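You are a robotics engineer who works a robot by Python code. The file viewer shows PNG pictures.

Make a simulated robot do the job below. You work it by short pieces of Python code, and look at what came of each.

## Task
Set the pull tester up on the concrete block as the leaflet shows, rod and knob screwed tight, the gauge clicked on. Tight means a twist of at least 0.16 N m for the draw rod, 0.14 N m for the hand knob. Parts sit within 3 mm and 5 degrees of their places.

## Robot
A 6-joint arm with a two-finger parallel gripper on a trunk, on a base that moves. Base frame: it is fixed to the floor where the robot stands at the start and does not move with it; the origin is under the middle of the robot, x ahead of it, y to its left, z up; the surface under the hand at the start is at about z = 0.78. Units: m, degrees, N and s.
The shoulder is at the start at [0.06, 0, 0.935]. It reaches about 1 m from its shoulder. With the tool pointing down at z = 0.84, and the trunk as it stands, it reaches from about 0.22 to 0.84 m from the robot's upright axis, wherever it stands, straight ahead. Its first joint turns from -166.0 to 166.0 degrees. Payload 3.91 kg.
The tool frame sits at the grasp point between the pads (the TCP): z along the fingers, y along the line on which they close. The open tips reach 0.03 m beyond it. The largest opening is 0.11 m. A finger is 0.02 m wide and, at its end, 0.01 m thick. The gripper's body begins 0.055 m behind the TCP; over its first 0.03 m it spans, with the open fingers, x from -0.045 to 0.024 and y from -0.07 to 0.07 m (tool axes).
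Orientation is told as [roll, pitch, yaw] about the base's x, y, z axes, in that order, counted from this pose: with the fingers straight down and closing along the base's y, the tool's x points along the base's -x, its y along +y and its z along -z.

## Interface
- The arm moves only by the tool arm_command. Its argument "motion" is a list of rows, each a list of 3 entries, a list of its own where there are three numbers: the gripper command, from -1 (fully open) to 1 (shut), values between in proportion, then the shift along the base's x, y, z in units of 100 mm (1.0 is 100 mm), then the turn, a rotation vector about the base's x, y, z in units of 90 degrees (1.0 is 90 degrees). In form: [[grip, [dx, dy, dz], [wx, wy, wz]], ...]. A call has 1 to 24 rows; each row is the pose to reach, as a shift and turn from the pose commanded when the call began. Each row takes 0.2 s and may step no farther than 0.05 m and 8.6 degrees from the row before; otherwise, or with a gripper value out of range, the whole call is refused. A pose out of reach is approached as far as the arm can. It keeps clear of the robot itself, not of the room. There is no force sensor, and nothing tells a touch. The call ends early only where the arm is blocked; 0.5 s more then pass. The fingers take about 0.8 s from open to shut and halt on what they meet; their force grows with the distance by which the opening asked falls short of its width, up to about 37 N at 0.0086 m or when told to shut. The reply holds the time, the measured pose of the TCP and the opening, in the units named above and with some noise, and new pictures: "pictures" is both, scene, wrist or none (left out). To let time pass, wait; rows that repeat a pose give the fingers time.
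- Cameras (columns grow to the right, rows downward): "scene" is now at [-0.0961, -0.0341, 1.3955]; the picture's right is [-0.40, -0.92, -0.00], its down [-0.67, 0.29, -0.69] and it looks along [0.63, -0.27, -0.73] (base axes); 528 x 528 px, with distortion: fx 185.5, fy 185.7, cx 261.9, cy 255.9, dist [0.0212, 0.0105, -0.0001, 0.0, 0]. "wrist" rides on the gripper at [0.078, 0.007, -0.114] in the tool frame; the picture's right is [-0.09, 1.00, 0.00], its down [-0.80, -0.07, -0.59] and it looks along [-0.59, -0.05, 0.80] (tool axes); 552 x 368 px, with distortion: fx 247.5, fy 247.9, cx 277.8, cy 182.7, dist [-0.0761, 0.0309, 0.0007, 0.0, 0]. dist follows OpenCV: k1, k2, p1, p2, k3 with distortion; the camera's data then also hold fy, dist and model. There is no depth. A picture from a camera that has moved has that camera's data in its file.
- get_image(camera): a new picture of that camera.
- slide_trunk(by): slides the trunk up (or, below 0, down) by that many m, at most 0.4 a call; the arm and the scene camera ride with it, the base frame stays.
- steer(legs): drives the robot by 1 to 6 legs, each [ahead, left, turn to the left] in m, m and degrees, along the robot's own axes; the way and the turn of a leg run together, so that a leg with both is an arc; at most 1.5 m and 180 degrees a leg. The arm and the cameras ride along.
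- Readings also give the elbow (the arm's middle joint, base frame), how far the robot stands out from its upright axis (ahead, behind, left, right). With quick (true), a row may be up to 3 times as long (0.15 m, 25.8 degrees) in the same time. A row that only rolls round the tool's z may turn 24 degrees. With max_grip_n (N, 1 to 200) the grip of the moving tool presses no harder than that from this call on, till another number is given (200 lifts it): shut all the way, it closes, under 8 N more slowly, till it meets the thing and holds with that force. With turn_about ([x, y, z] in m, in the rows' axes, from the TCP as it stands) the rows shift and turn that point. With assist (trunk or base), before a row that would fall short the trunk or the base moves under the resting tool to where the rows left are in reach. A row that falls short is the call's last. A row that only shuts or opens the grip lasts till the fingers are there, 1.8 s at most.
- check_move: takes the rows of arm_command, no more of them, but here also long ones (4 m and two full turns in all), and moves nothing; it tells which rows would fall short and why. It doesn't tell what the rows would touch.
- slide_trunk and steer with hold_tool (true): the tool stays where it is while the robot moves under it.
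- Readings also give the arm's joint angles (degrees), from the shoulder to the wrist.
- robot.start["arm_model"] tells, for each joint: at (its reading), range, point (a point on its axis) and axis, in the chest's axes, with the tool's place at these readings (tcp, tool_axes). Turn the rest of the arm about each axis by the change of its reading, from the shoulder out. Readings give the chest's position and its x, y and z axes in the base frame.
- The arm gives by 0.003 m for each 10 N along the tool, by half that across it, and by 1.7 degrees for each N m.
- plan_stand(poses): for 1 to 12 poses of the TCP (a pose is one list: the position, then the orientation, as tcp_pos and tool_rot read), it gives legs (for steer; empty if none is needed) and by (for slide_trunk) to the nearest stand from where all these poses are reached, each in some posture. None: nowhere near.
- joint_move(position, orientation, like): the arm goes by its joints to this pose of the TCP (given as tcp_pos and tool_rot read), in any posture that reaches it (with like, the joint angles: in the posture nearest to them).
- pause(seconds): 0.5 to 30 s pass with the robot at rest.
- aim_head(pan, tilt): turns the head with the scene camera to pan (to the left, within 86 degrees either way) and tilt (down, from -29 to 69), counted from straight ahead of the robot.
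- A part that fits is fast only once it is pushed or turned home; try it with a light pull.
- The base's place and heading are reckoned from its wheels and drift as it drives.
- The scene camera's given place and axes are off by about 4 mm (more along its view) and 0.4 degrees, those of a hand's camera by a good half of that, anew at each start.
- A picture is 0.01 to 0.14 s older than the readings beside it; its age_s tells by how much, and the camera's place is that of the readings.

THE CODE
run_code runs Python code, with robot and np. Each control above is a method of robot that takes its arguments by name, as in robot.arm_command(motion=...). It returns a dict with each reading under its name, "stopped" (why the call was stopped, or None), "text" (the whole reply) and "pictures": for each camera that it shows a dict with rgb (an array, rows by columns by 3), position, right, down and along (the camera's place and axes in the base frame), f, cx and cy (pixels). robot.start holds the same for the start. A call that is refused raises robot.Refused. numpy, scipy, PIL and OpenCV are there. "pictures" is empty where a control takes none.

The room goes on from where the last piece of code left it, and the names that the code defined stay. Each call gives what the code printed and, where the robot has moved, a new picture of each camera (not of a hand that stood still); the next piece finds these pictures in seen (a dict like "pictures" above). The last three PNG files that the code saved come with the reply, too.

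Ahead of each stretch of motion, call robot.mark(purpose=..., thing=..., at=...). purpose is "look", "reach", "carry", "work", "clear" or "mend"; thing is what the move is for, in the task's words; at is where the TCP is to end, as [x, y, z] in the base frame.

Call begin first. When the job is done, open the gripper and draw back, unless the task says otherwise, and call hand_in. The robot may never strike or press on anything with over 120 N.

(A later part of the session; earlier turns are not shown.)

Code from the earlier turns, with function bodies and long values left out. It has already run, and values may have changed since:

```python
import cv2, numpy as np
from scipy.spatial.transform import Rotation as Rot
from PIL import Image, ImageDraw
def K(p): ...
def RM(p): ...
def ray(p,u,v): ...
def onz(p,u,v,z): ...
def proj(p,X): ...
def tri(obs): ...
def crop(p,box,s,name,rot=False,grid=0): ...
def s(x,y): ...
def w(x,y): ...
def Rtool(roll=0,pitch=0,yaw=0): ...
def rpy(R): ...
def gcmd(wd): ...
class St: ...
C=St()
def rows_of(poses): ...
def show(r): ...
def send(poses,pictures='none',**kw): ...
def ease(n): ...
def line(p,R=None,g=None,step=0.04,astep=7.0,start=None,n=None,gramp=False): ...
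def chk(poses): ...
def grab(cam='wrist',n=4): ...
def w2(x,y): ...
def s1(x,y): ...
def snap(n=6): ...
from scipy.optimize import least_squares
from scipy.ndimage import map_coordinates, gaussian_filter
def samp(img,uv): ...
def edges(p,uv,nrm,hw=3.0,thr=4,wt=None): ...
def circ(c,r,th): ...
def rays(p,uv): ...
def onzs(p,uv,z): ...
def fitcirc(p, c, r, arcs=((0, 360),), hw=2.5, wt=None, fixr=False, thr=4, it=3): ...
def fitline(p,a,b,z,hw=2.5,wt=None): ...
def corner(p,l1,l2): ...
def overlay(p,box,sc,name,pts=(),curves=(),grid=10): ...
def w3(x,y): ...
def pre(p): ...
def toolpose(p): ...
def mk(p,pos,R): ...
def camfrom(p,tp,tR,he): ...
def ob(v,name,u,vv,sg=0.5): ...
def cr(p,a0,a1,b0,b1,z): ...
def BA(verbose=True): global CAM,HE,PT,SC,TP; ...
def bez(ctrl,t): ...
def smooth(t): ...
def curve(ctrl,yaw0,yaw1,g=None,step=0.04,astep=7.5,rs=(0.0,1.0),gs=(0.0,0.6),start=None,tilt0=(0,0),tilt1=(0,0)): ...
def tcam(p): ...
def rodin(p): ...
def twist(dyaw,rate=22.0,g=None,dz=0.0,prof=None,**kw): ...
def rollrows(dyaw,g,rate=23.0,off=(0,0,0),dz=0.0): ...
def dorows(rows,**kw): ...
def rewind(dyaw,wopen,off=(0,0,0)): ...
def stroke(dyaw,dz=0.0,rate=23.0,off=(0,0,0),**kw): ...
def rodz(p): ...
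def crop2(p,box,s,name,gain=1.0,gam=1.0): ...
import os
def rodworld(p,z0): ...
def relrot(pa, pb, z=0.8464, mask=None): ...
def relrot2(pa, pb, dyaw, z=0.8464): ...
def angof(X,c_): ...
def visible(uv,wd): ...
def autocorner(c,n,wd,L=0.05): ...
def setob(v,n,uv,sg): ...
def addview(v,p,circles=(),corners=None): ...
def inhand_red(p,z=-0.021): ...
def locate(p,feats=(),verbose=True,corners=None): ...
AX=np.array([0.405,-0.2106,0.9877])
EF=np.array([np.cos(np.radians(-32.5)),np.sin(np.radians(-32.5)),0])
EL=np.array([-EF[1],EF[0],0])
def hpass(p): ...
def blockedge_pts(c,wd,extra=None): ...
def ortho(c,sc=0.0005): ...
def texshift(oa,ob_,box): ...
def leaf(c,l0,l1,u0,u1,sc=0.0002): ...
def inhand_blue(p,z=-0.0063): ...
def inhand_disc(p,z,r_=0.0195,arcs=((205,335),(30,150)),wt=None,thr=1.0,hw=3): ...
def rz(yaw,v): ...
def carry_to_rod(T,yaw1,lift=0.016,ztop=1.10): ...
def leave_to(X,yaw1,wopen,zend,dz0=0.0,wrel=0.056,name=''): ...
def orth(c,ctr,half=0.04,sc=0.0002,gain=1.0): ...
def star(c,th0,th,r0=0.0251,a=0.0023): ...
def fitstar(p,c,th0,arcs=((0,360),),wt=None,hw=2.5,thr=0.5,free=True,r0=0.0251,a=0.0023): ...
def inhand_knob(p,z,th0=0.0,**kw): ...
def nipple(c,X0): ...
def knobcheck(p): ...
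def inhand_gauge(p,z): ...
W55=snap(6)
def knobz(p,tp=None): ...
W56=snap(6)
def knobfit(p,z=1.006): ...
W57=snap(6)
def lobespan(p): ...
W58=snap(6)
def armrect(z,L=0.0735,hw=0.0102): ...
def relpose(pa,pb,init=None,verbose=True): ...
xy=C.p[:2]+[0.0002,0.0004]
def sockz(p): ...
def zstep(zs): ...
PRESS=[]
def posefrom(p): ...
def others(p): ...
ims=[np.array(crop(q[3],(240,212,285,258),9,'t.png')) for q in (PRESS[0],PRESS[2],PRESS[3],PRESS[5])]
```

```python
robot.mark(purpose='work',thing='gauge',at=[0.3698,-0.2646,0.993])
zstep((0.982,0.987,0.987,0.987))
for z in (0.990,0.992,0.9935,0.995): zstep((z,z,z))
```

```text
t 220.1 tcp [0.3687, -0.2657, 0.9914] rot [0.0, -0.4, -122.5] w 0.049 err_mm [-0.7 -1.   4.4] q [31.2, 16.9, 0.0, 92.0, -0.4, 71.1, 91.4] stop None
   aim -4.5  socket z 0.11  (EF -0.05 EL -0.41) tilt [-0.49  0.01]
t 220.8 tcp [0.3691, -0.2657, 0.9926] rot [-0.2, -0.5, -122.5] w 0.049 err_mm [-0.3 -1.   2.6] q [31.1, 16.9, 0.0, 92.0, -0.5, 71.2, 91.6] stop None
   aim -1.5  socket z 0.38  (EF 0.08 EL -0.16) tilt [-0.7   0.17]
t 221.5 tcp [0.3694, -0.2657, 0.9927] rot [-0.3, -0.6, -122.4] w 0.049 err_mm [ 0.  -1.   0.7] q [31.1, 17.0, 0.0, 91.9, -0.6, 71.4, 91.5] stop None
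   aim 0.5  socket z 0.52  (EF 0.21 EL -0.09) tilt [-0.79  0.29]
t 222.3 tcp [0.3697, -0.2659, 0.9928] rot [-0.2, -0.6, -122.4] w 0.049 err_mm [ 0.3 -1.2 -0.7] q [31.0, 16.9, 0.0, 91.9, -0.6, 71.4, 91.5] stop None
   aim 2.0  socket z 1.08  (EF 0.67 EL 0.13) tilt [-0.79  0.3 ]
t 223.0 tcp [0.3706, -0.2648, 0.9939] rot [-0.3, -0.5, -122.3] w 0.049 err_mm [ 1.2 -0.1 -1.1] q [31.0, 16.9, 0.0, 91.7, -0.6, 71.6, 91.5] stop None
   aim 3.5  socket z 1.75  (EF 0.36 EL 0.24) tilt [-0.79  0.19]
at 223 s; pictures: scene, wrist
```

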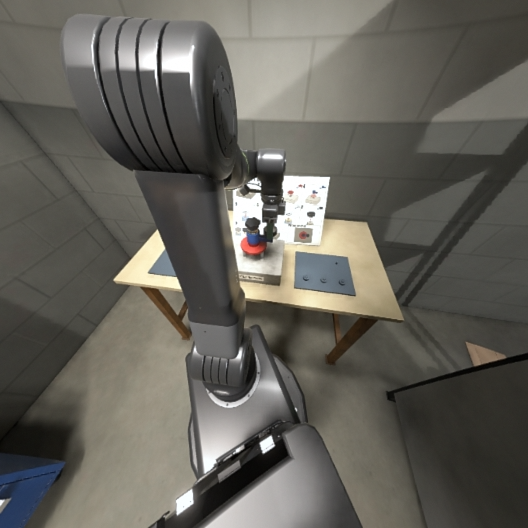

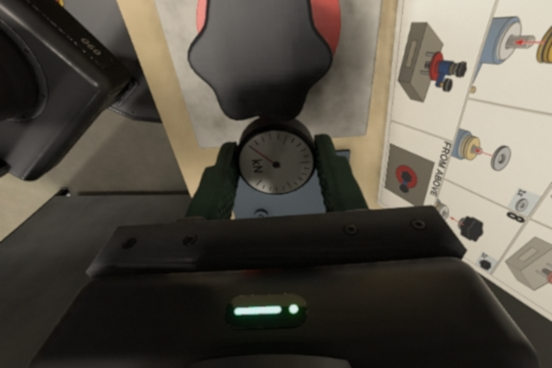

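```python
def shift(a_,b_,box):
    f=lambda p:cv2.GaussianBlur(((np.asarray(p['rgb'],np.float32)/255)**2.2).mean(2),(0,0),0.6)
    A,B=f(a_),f(b_); vv,uu=np.mgrid[box[1]:box[3],box[0]:box[2]]; va=A[vv,uu].ravel()
    r_=lambda d:map_coordinates(B,[vv.ravel()+d[1],uu.ravel()+d[0]],order=3)*d[2]-va
    return least_squares(r_,[0,0,1.],diff_step=None,jac=lambda d:np.array([(r_(d+e*0.02)-r_(d-e*0.02))/0.04 for e in np.eye(3)]).T).x[:2]
ref=PRESS[0][3]
for zc,z,p,sc in PRESS:
    base=shift(ref,sc,(238,246,262,258))
    print('aim %5.1f socket %5.2f'%((zc-0.9915)*1e3,z*1e3),'disk',base.round(2),'arm end',(shift(ref,sc,(268,240,276,246))-base).round(2),'cell left',(shift(ref,sc,(244,231,250,238))-base).round(2),'gauge right',(shift(ref,sc,(274,226,280,236))-base).round(2),'knob',(shift(ref,sc,(243,215,260,226))-base).round(2))
crop(PRESS[-1][3],(235,210,290,262),18,'a.png',grid=5)
```

```text
aim   0.5 socket  1.89 disk [0. 0.] arm end [0. 0.] cell left [0. 0.] gauge right [0. 0.] knob [0. 0.]
aim  -2.5 socket  0.87 disk [0.05 0.04] arm end [-0.19 -0.15] cell left [-0.2   0.05] gauge right [-0.21  0.2 ] knob [-0.15 -0.  ]
aim  -5.5 socket  0.82 disk [-0.13  0.  ] arm end [-0.06 -0.06] cell left [-0.01 -0.01] gauge right [-0.08  0.25] knob [0.01 0.05]
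aim  -8.5 socket -0.04 disk [0.02 0.03] arm end [-0.11  0.06] cell left [ 0.3  -0.09] gauge right [0.24 0.38] knob [-0.05  0.01]
aim -11.5 socket -0.19 disk [-0.02 -0.04] arm end [-0.07  0.1 ] cell left [ 0.36 -0.01] gauge right [0.26 0.45] knob [0.01 0.04]
aim -14.5 socket -0.36 disk [-0.01 -0.07] arm end [-0.01  0.17] cell left [ 0.42 -0.01] gauge right [0.31 0.52] knob [0.03 0.06]
aim  -4.5 socket  0.11 disk [-0.09 -0.05] arm end [-0.14  0.01] cell left [ 0.06 -0.09] gauge right [0.13 0.31] knob [-0.03  0.05]
aim  -1.5 socket  0.38 disk [0.05 0.06] arm end [-0.21 -0.04] cell left [-0.09 -0.16] gauge right [0.06 0.25] knob [-0.09 -0.07]
aim   0.5 socket  0.52 disk [0.01 0.05] arm end [-0.11 -0.04] cell left [-0.08 -0.07] gauge right [0.17 0.24] knob [-0.01 -0.06]
aim   2.0 socket  1.08 disk [0.03 0.05] arm end [-0.13 -0.33] cell left [-0.11  0.04] gauge right [-0.02  0.07] knob [-0.05 -0.02]
aim   3.5 socket  1.75 disk [0.05 0.07] arm end [-0.1  -0.41] cell left [-0.19  0.05] gauge right [-0.06 -0.2 ] knob [-0.09 -0.03]
at 223 s; pictures: a.png
```

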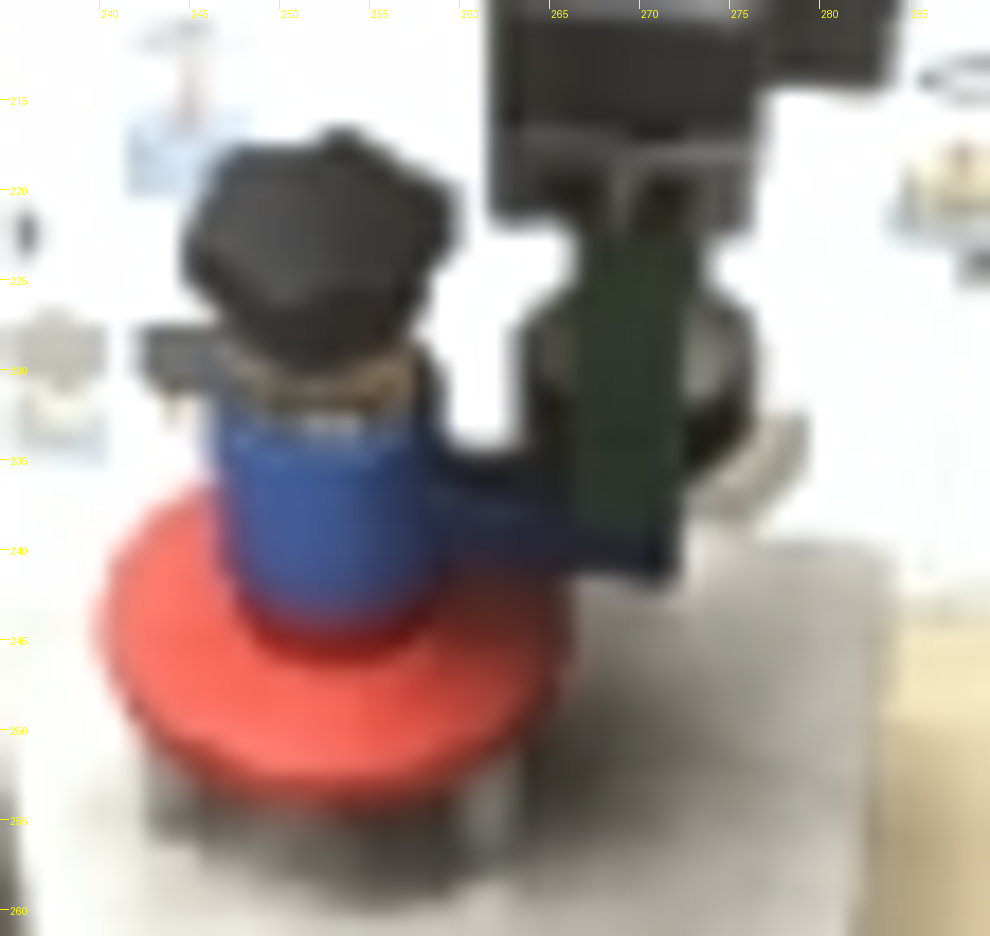

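```python
robot.mark(purpose='clear',thing='gauge',at=[0.335,-0.33,1.12])
p1=np.r_[xy,0.9912]
send([(p1,C.R,1.0),(p1,C.R,1.0),(p1,C.R,gcmd(0.075))])
Wg=snap(4); f=inhand_gauge(Wg,-0.0125); sockz(Wg)
A_=[(np.r_[xy,z],C.R,C.g) for z in (1.0,1.022,1.05)]
B_=curve([[xy[0],xy[1],1.09],[0.375,-0.255,1.12]],-122.5,-122.5,g=-1.0,start=A_[-1],step=0.03,gs=(0.0,0.8))
robot.mark(purpose='clear',thing='gauge',at=[0.375,-0.255,1.12])
r=send(A_+B_+[B_[-1]])
WF=snap(10); SF=grab('scene',10)
crop2(WF,(170,0,390,190),6,'a.png',gain=1.2); crop(SF,(215,195,305,290),11,'b.png')
```

```text
t 224.0 tcp [0.3707, -0.2649, 0.992] rot [-0.2, -0.3, -122.3] w 0.0749 err_mm [ 1.3 -0.2  0.8] q [31.2, 16.9, 0.0, 91.9, -0.2, 71.3, 91.3] stop None
gauge in hand [  0.4519   0.2657 -12.5   ] r 22.11 rms 0.08
   aim -0.3  socket z 0.97  (EF 0.38 EL 0.83) tilt [-0.34  0.17]
t 225.8 tcp [0.3738, -0.2553, 1.1202] rot [-0.1, -0.3, -122.3] w 0.1101 err_mm [-1.2 -0.3  0.2] q [29.6, 11.6, 0.0, 76.9, -0.2, 91.5, 92.8] stop None
at 226 s; pictures: scene, wrist, a.png, b.png
```

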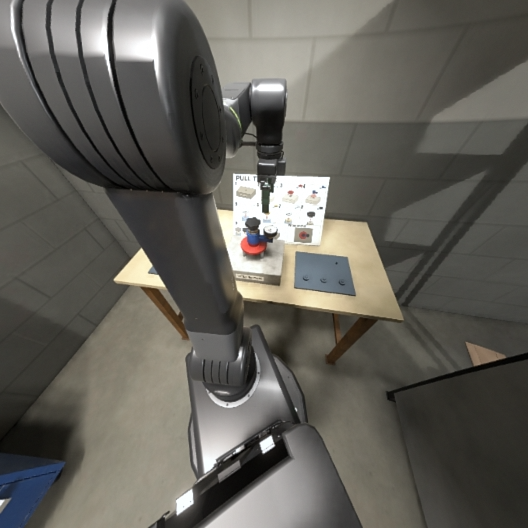

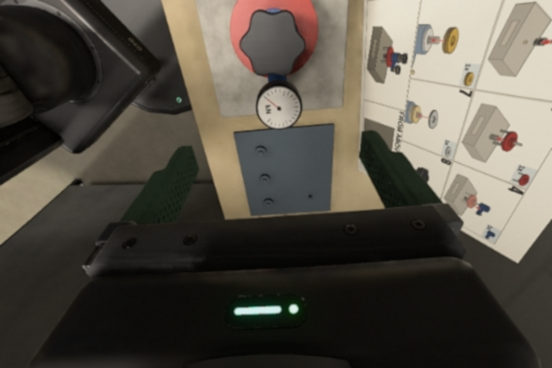

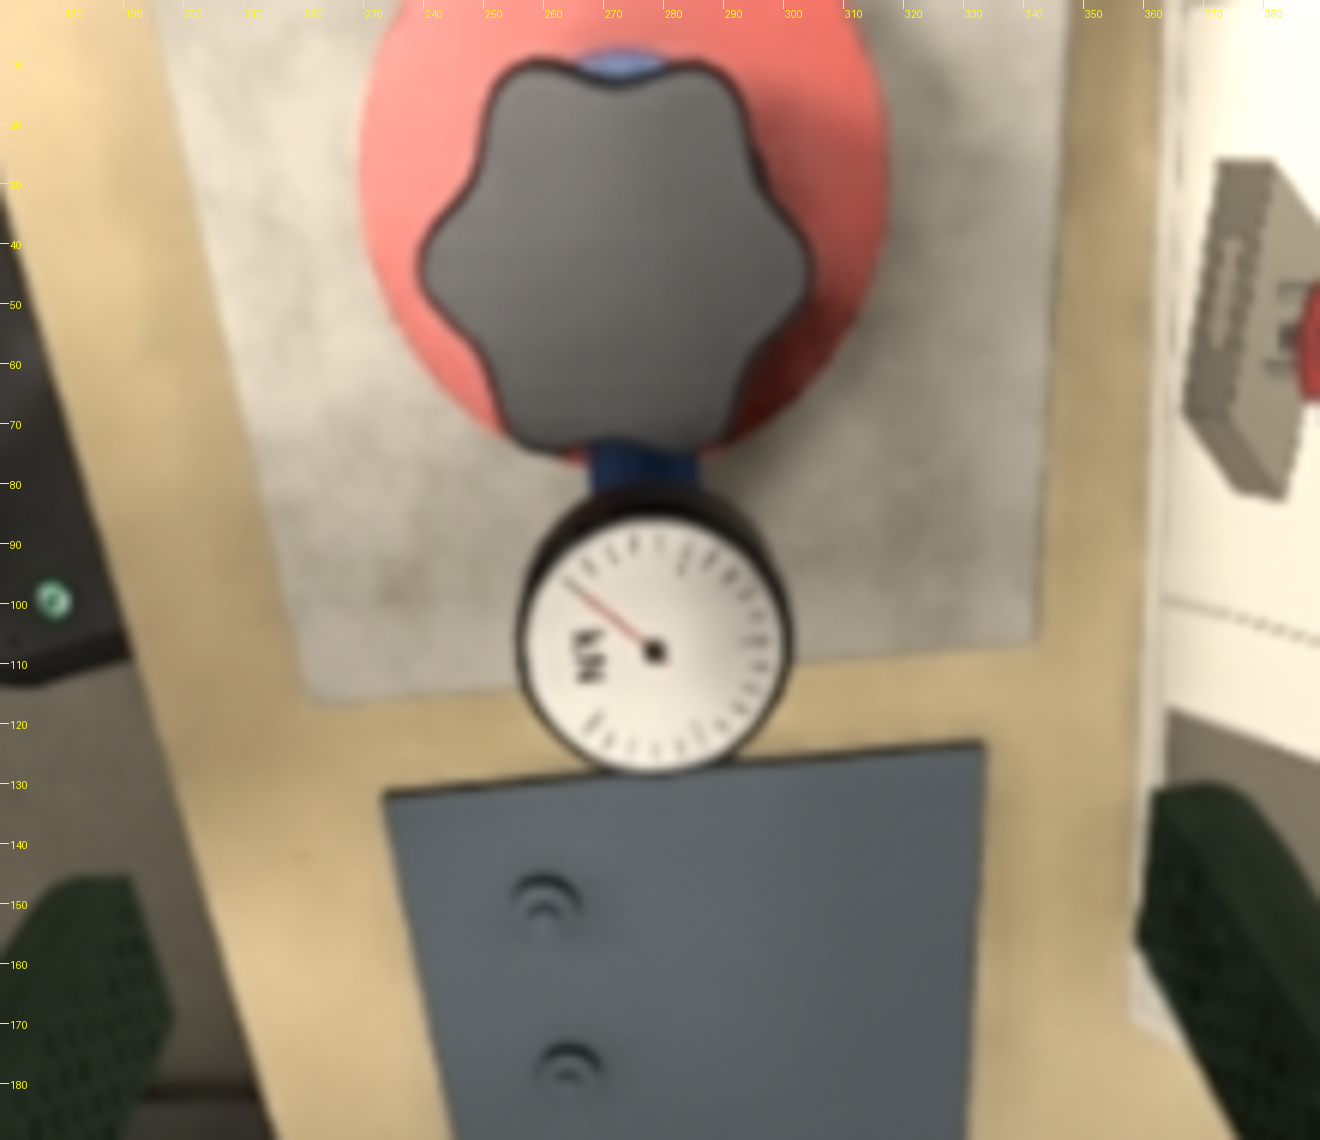

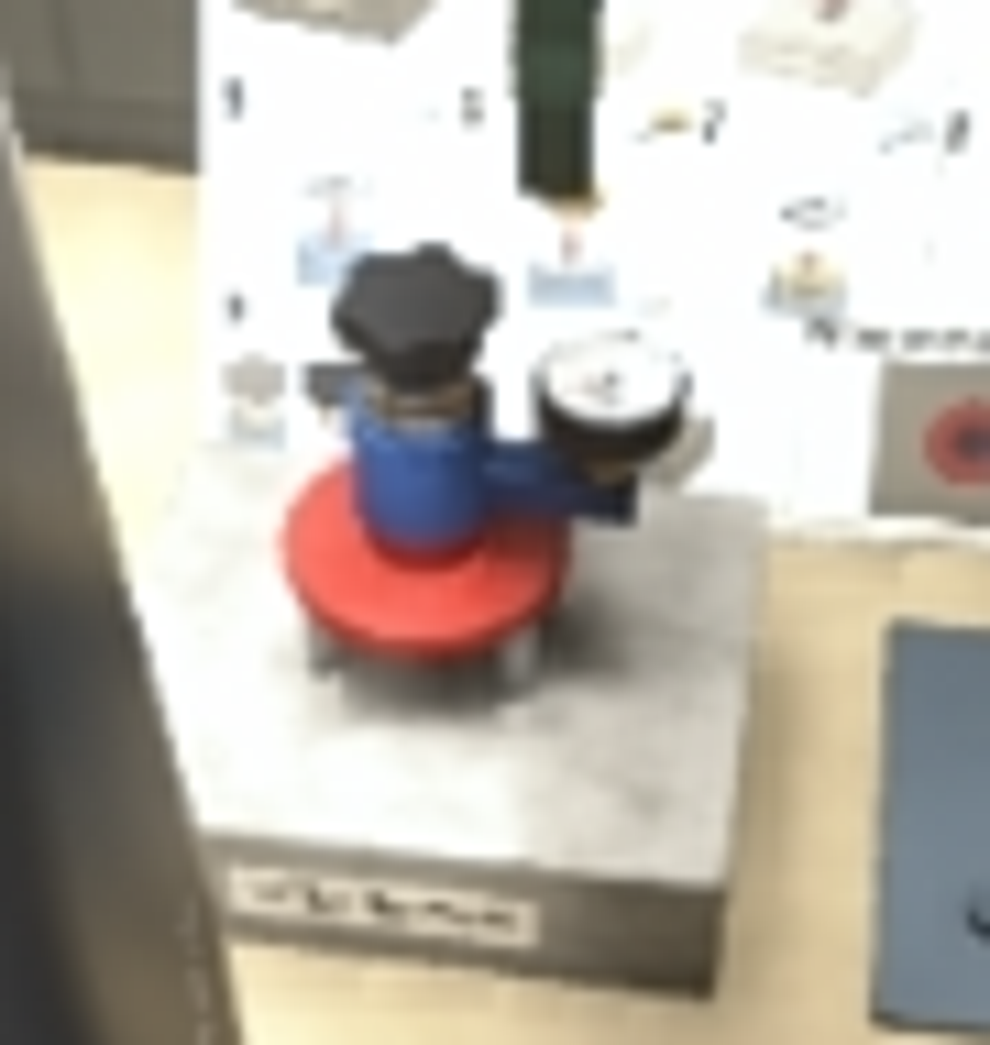

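```python
tp,tR=locate(WF); c=camfrom(WF,tp,tR,HE)
fk=fitstar(c,[AX[0],AX[1],1.006],-158.2,r0=0.0252,a=0.0024,arcs=((-80,60),(120,260)),wt=(1,1,1),hw=3,thr=1); print('knob',(fk['c']-AX)*1e3,fk['r'],fk['th'])
fd=fitcirc(c,[AX[0],AX[1],0.903],0.0515,arcs=((-25,50),(130,205)),wt=(-1,2,2),hw=3); print('bridge',(fd['c']-AX)*1e3,fd['r'])
for z in (0.978,0.980,0.982):
    fg=fitcirc(c,[0.3705,-0.264,z],0.022,wt=(0,0,-1),hw=4); print('gauge',z,fg['c'],round(fg['r']*1e3,2),angof(fg['c'],fk['c']))
print('block right direction',np.degrees(np.arctan2(*(PT['bFR']-PT['bFL'])[1::-1])),np.degrees(np.arctan2(*(PT['bBR']-PT['bBL'])[1::-1])))
```

```text
seen ['mB', 'mC', 'bFR', 'bBR'] res [ 0.1 -0.6 -0.2 -0.4 -0.2 -0.   0.7  0.4] 
 pose [ 0.3744 -0.2554  1.1204] [   0.1043   -0.1704 -122.369 ] readings [ 0.3738 -0.2556  1.1204] [   0.0089   -0.2995 -122.3273]
knob [-0.3671 -0.9617 18.3   ] 0.025551860962486603 -158.2896550604764
bridge [ -0.1796  -0.8137 -84.7   ] 0.05198226858557751
gauge 0.978 [ 0.3697 -0.266   0.978 ] 22.25 (np.float64(-122.7), np.float64(0.0647))
gauge 0.98 [ 0.3701 -0.2654  0.98  ] 22.08 (np.float64(-122.7), np.float64(0.064))
gauge 0.982 [ 0.3705 -0.2648  0.982 ] 21.9 (np.float64(-122.6), np.float64(0.0632))
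block right direction -122.47303324036558 -122.46481958539508
at 226 s; pictures: none, as the robot has not moved
```

Request:
hand_in()

```text
Handed in.
```

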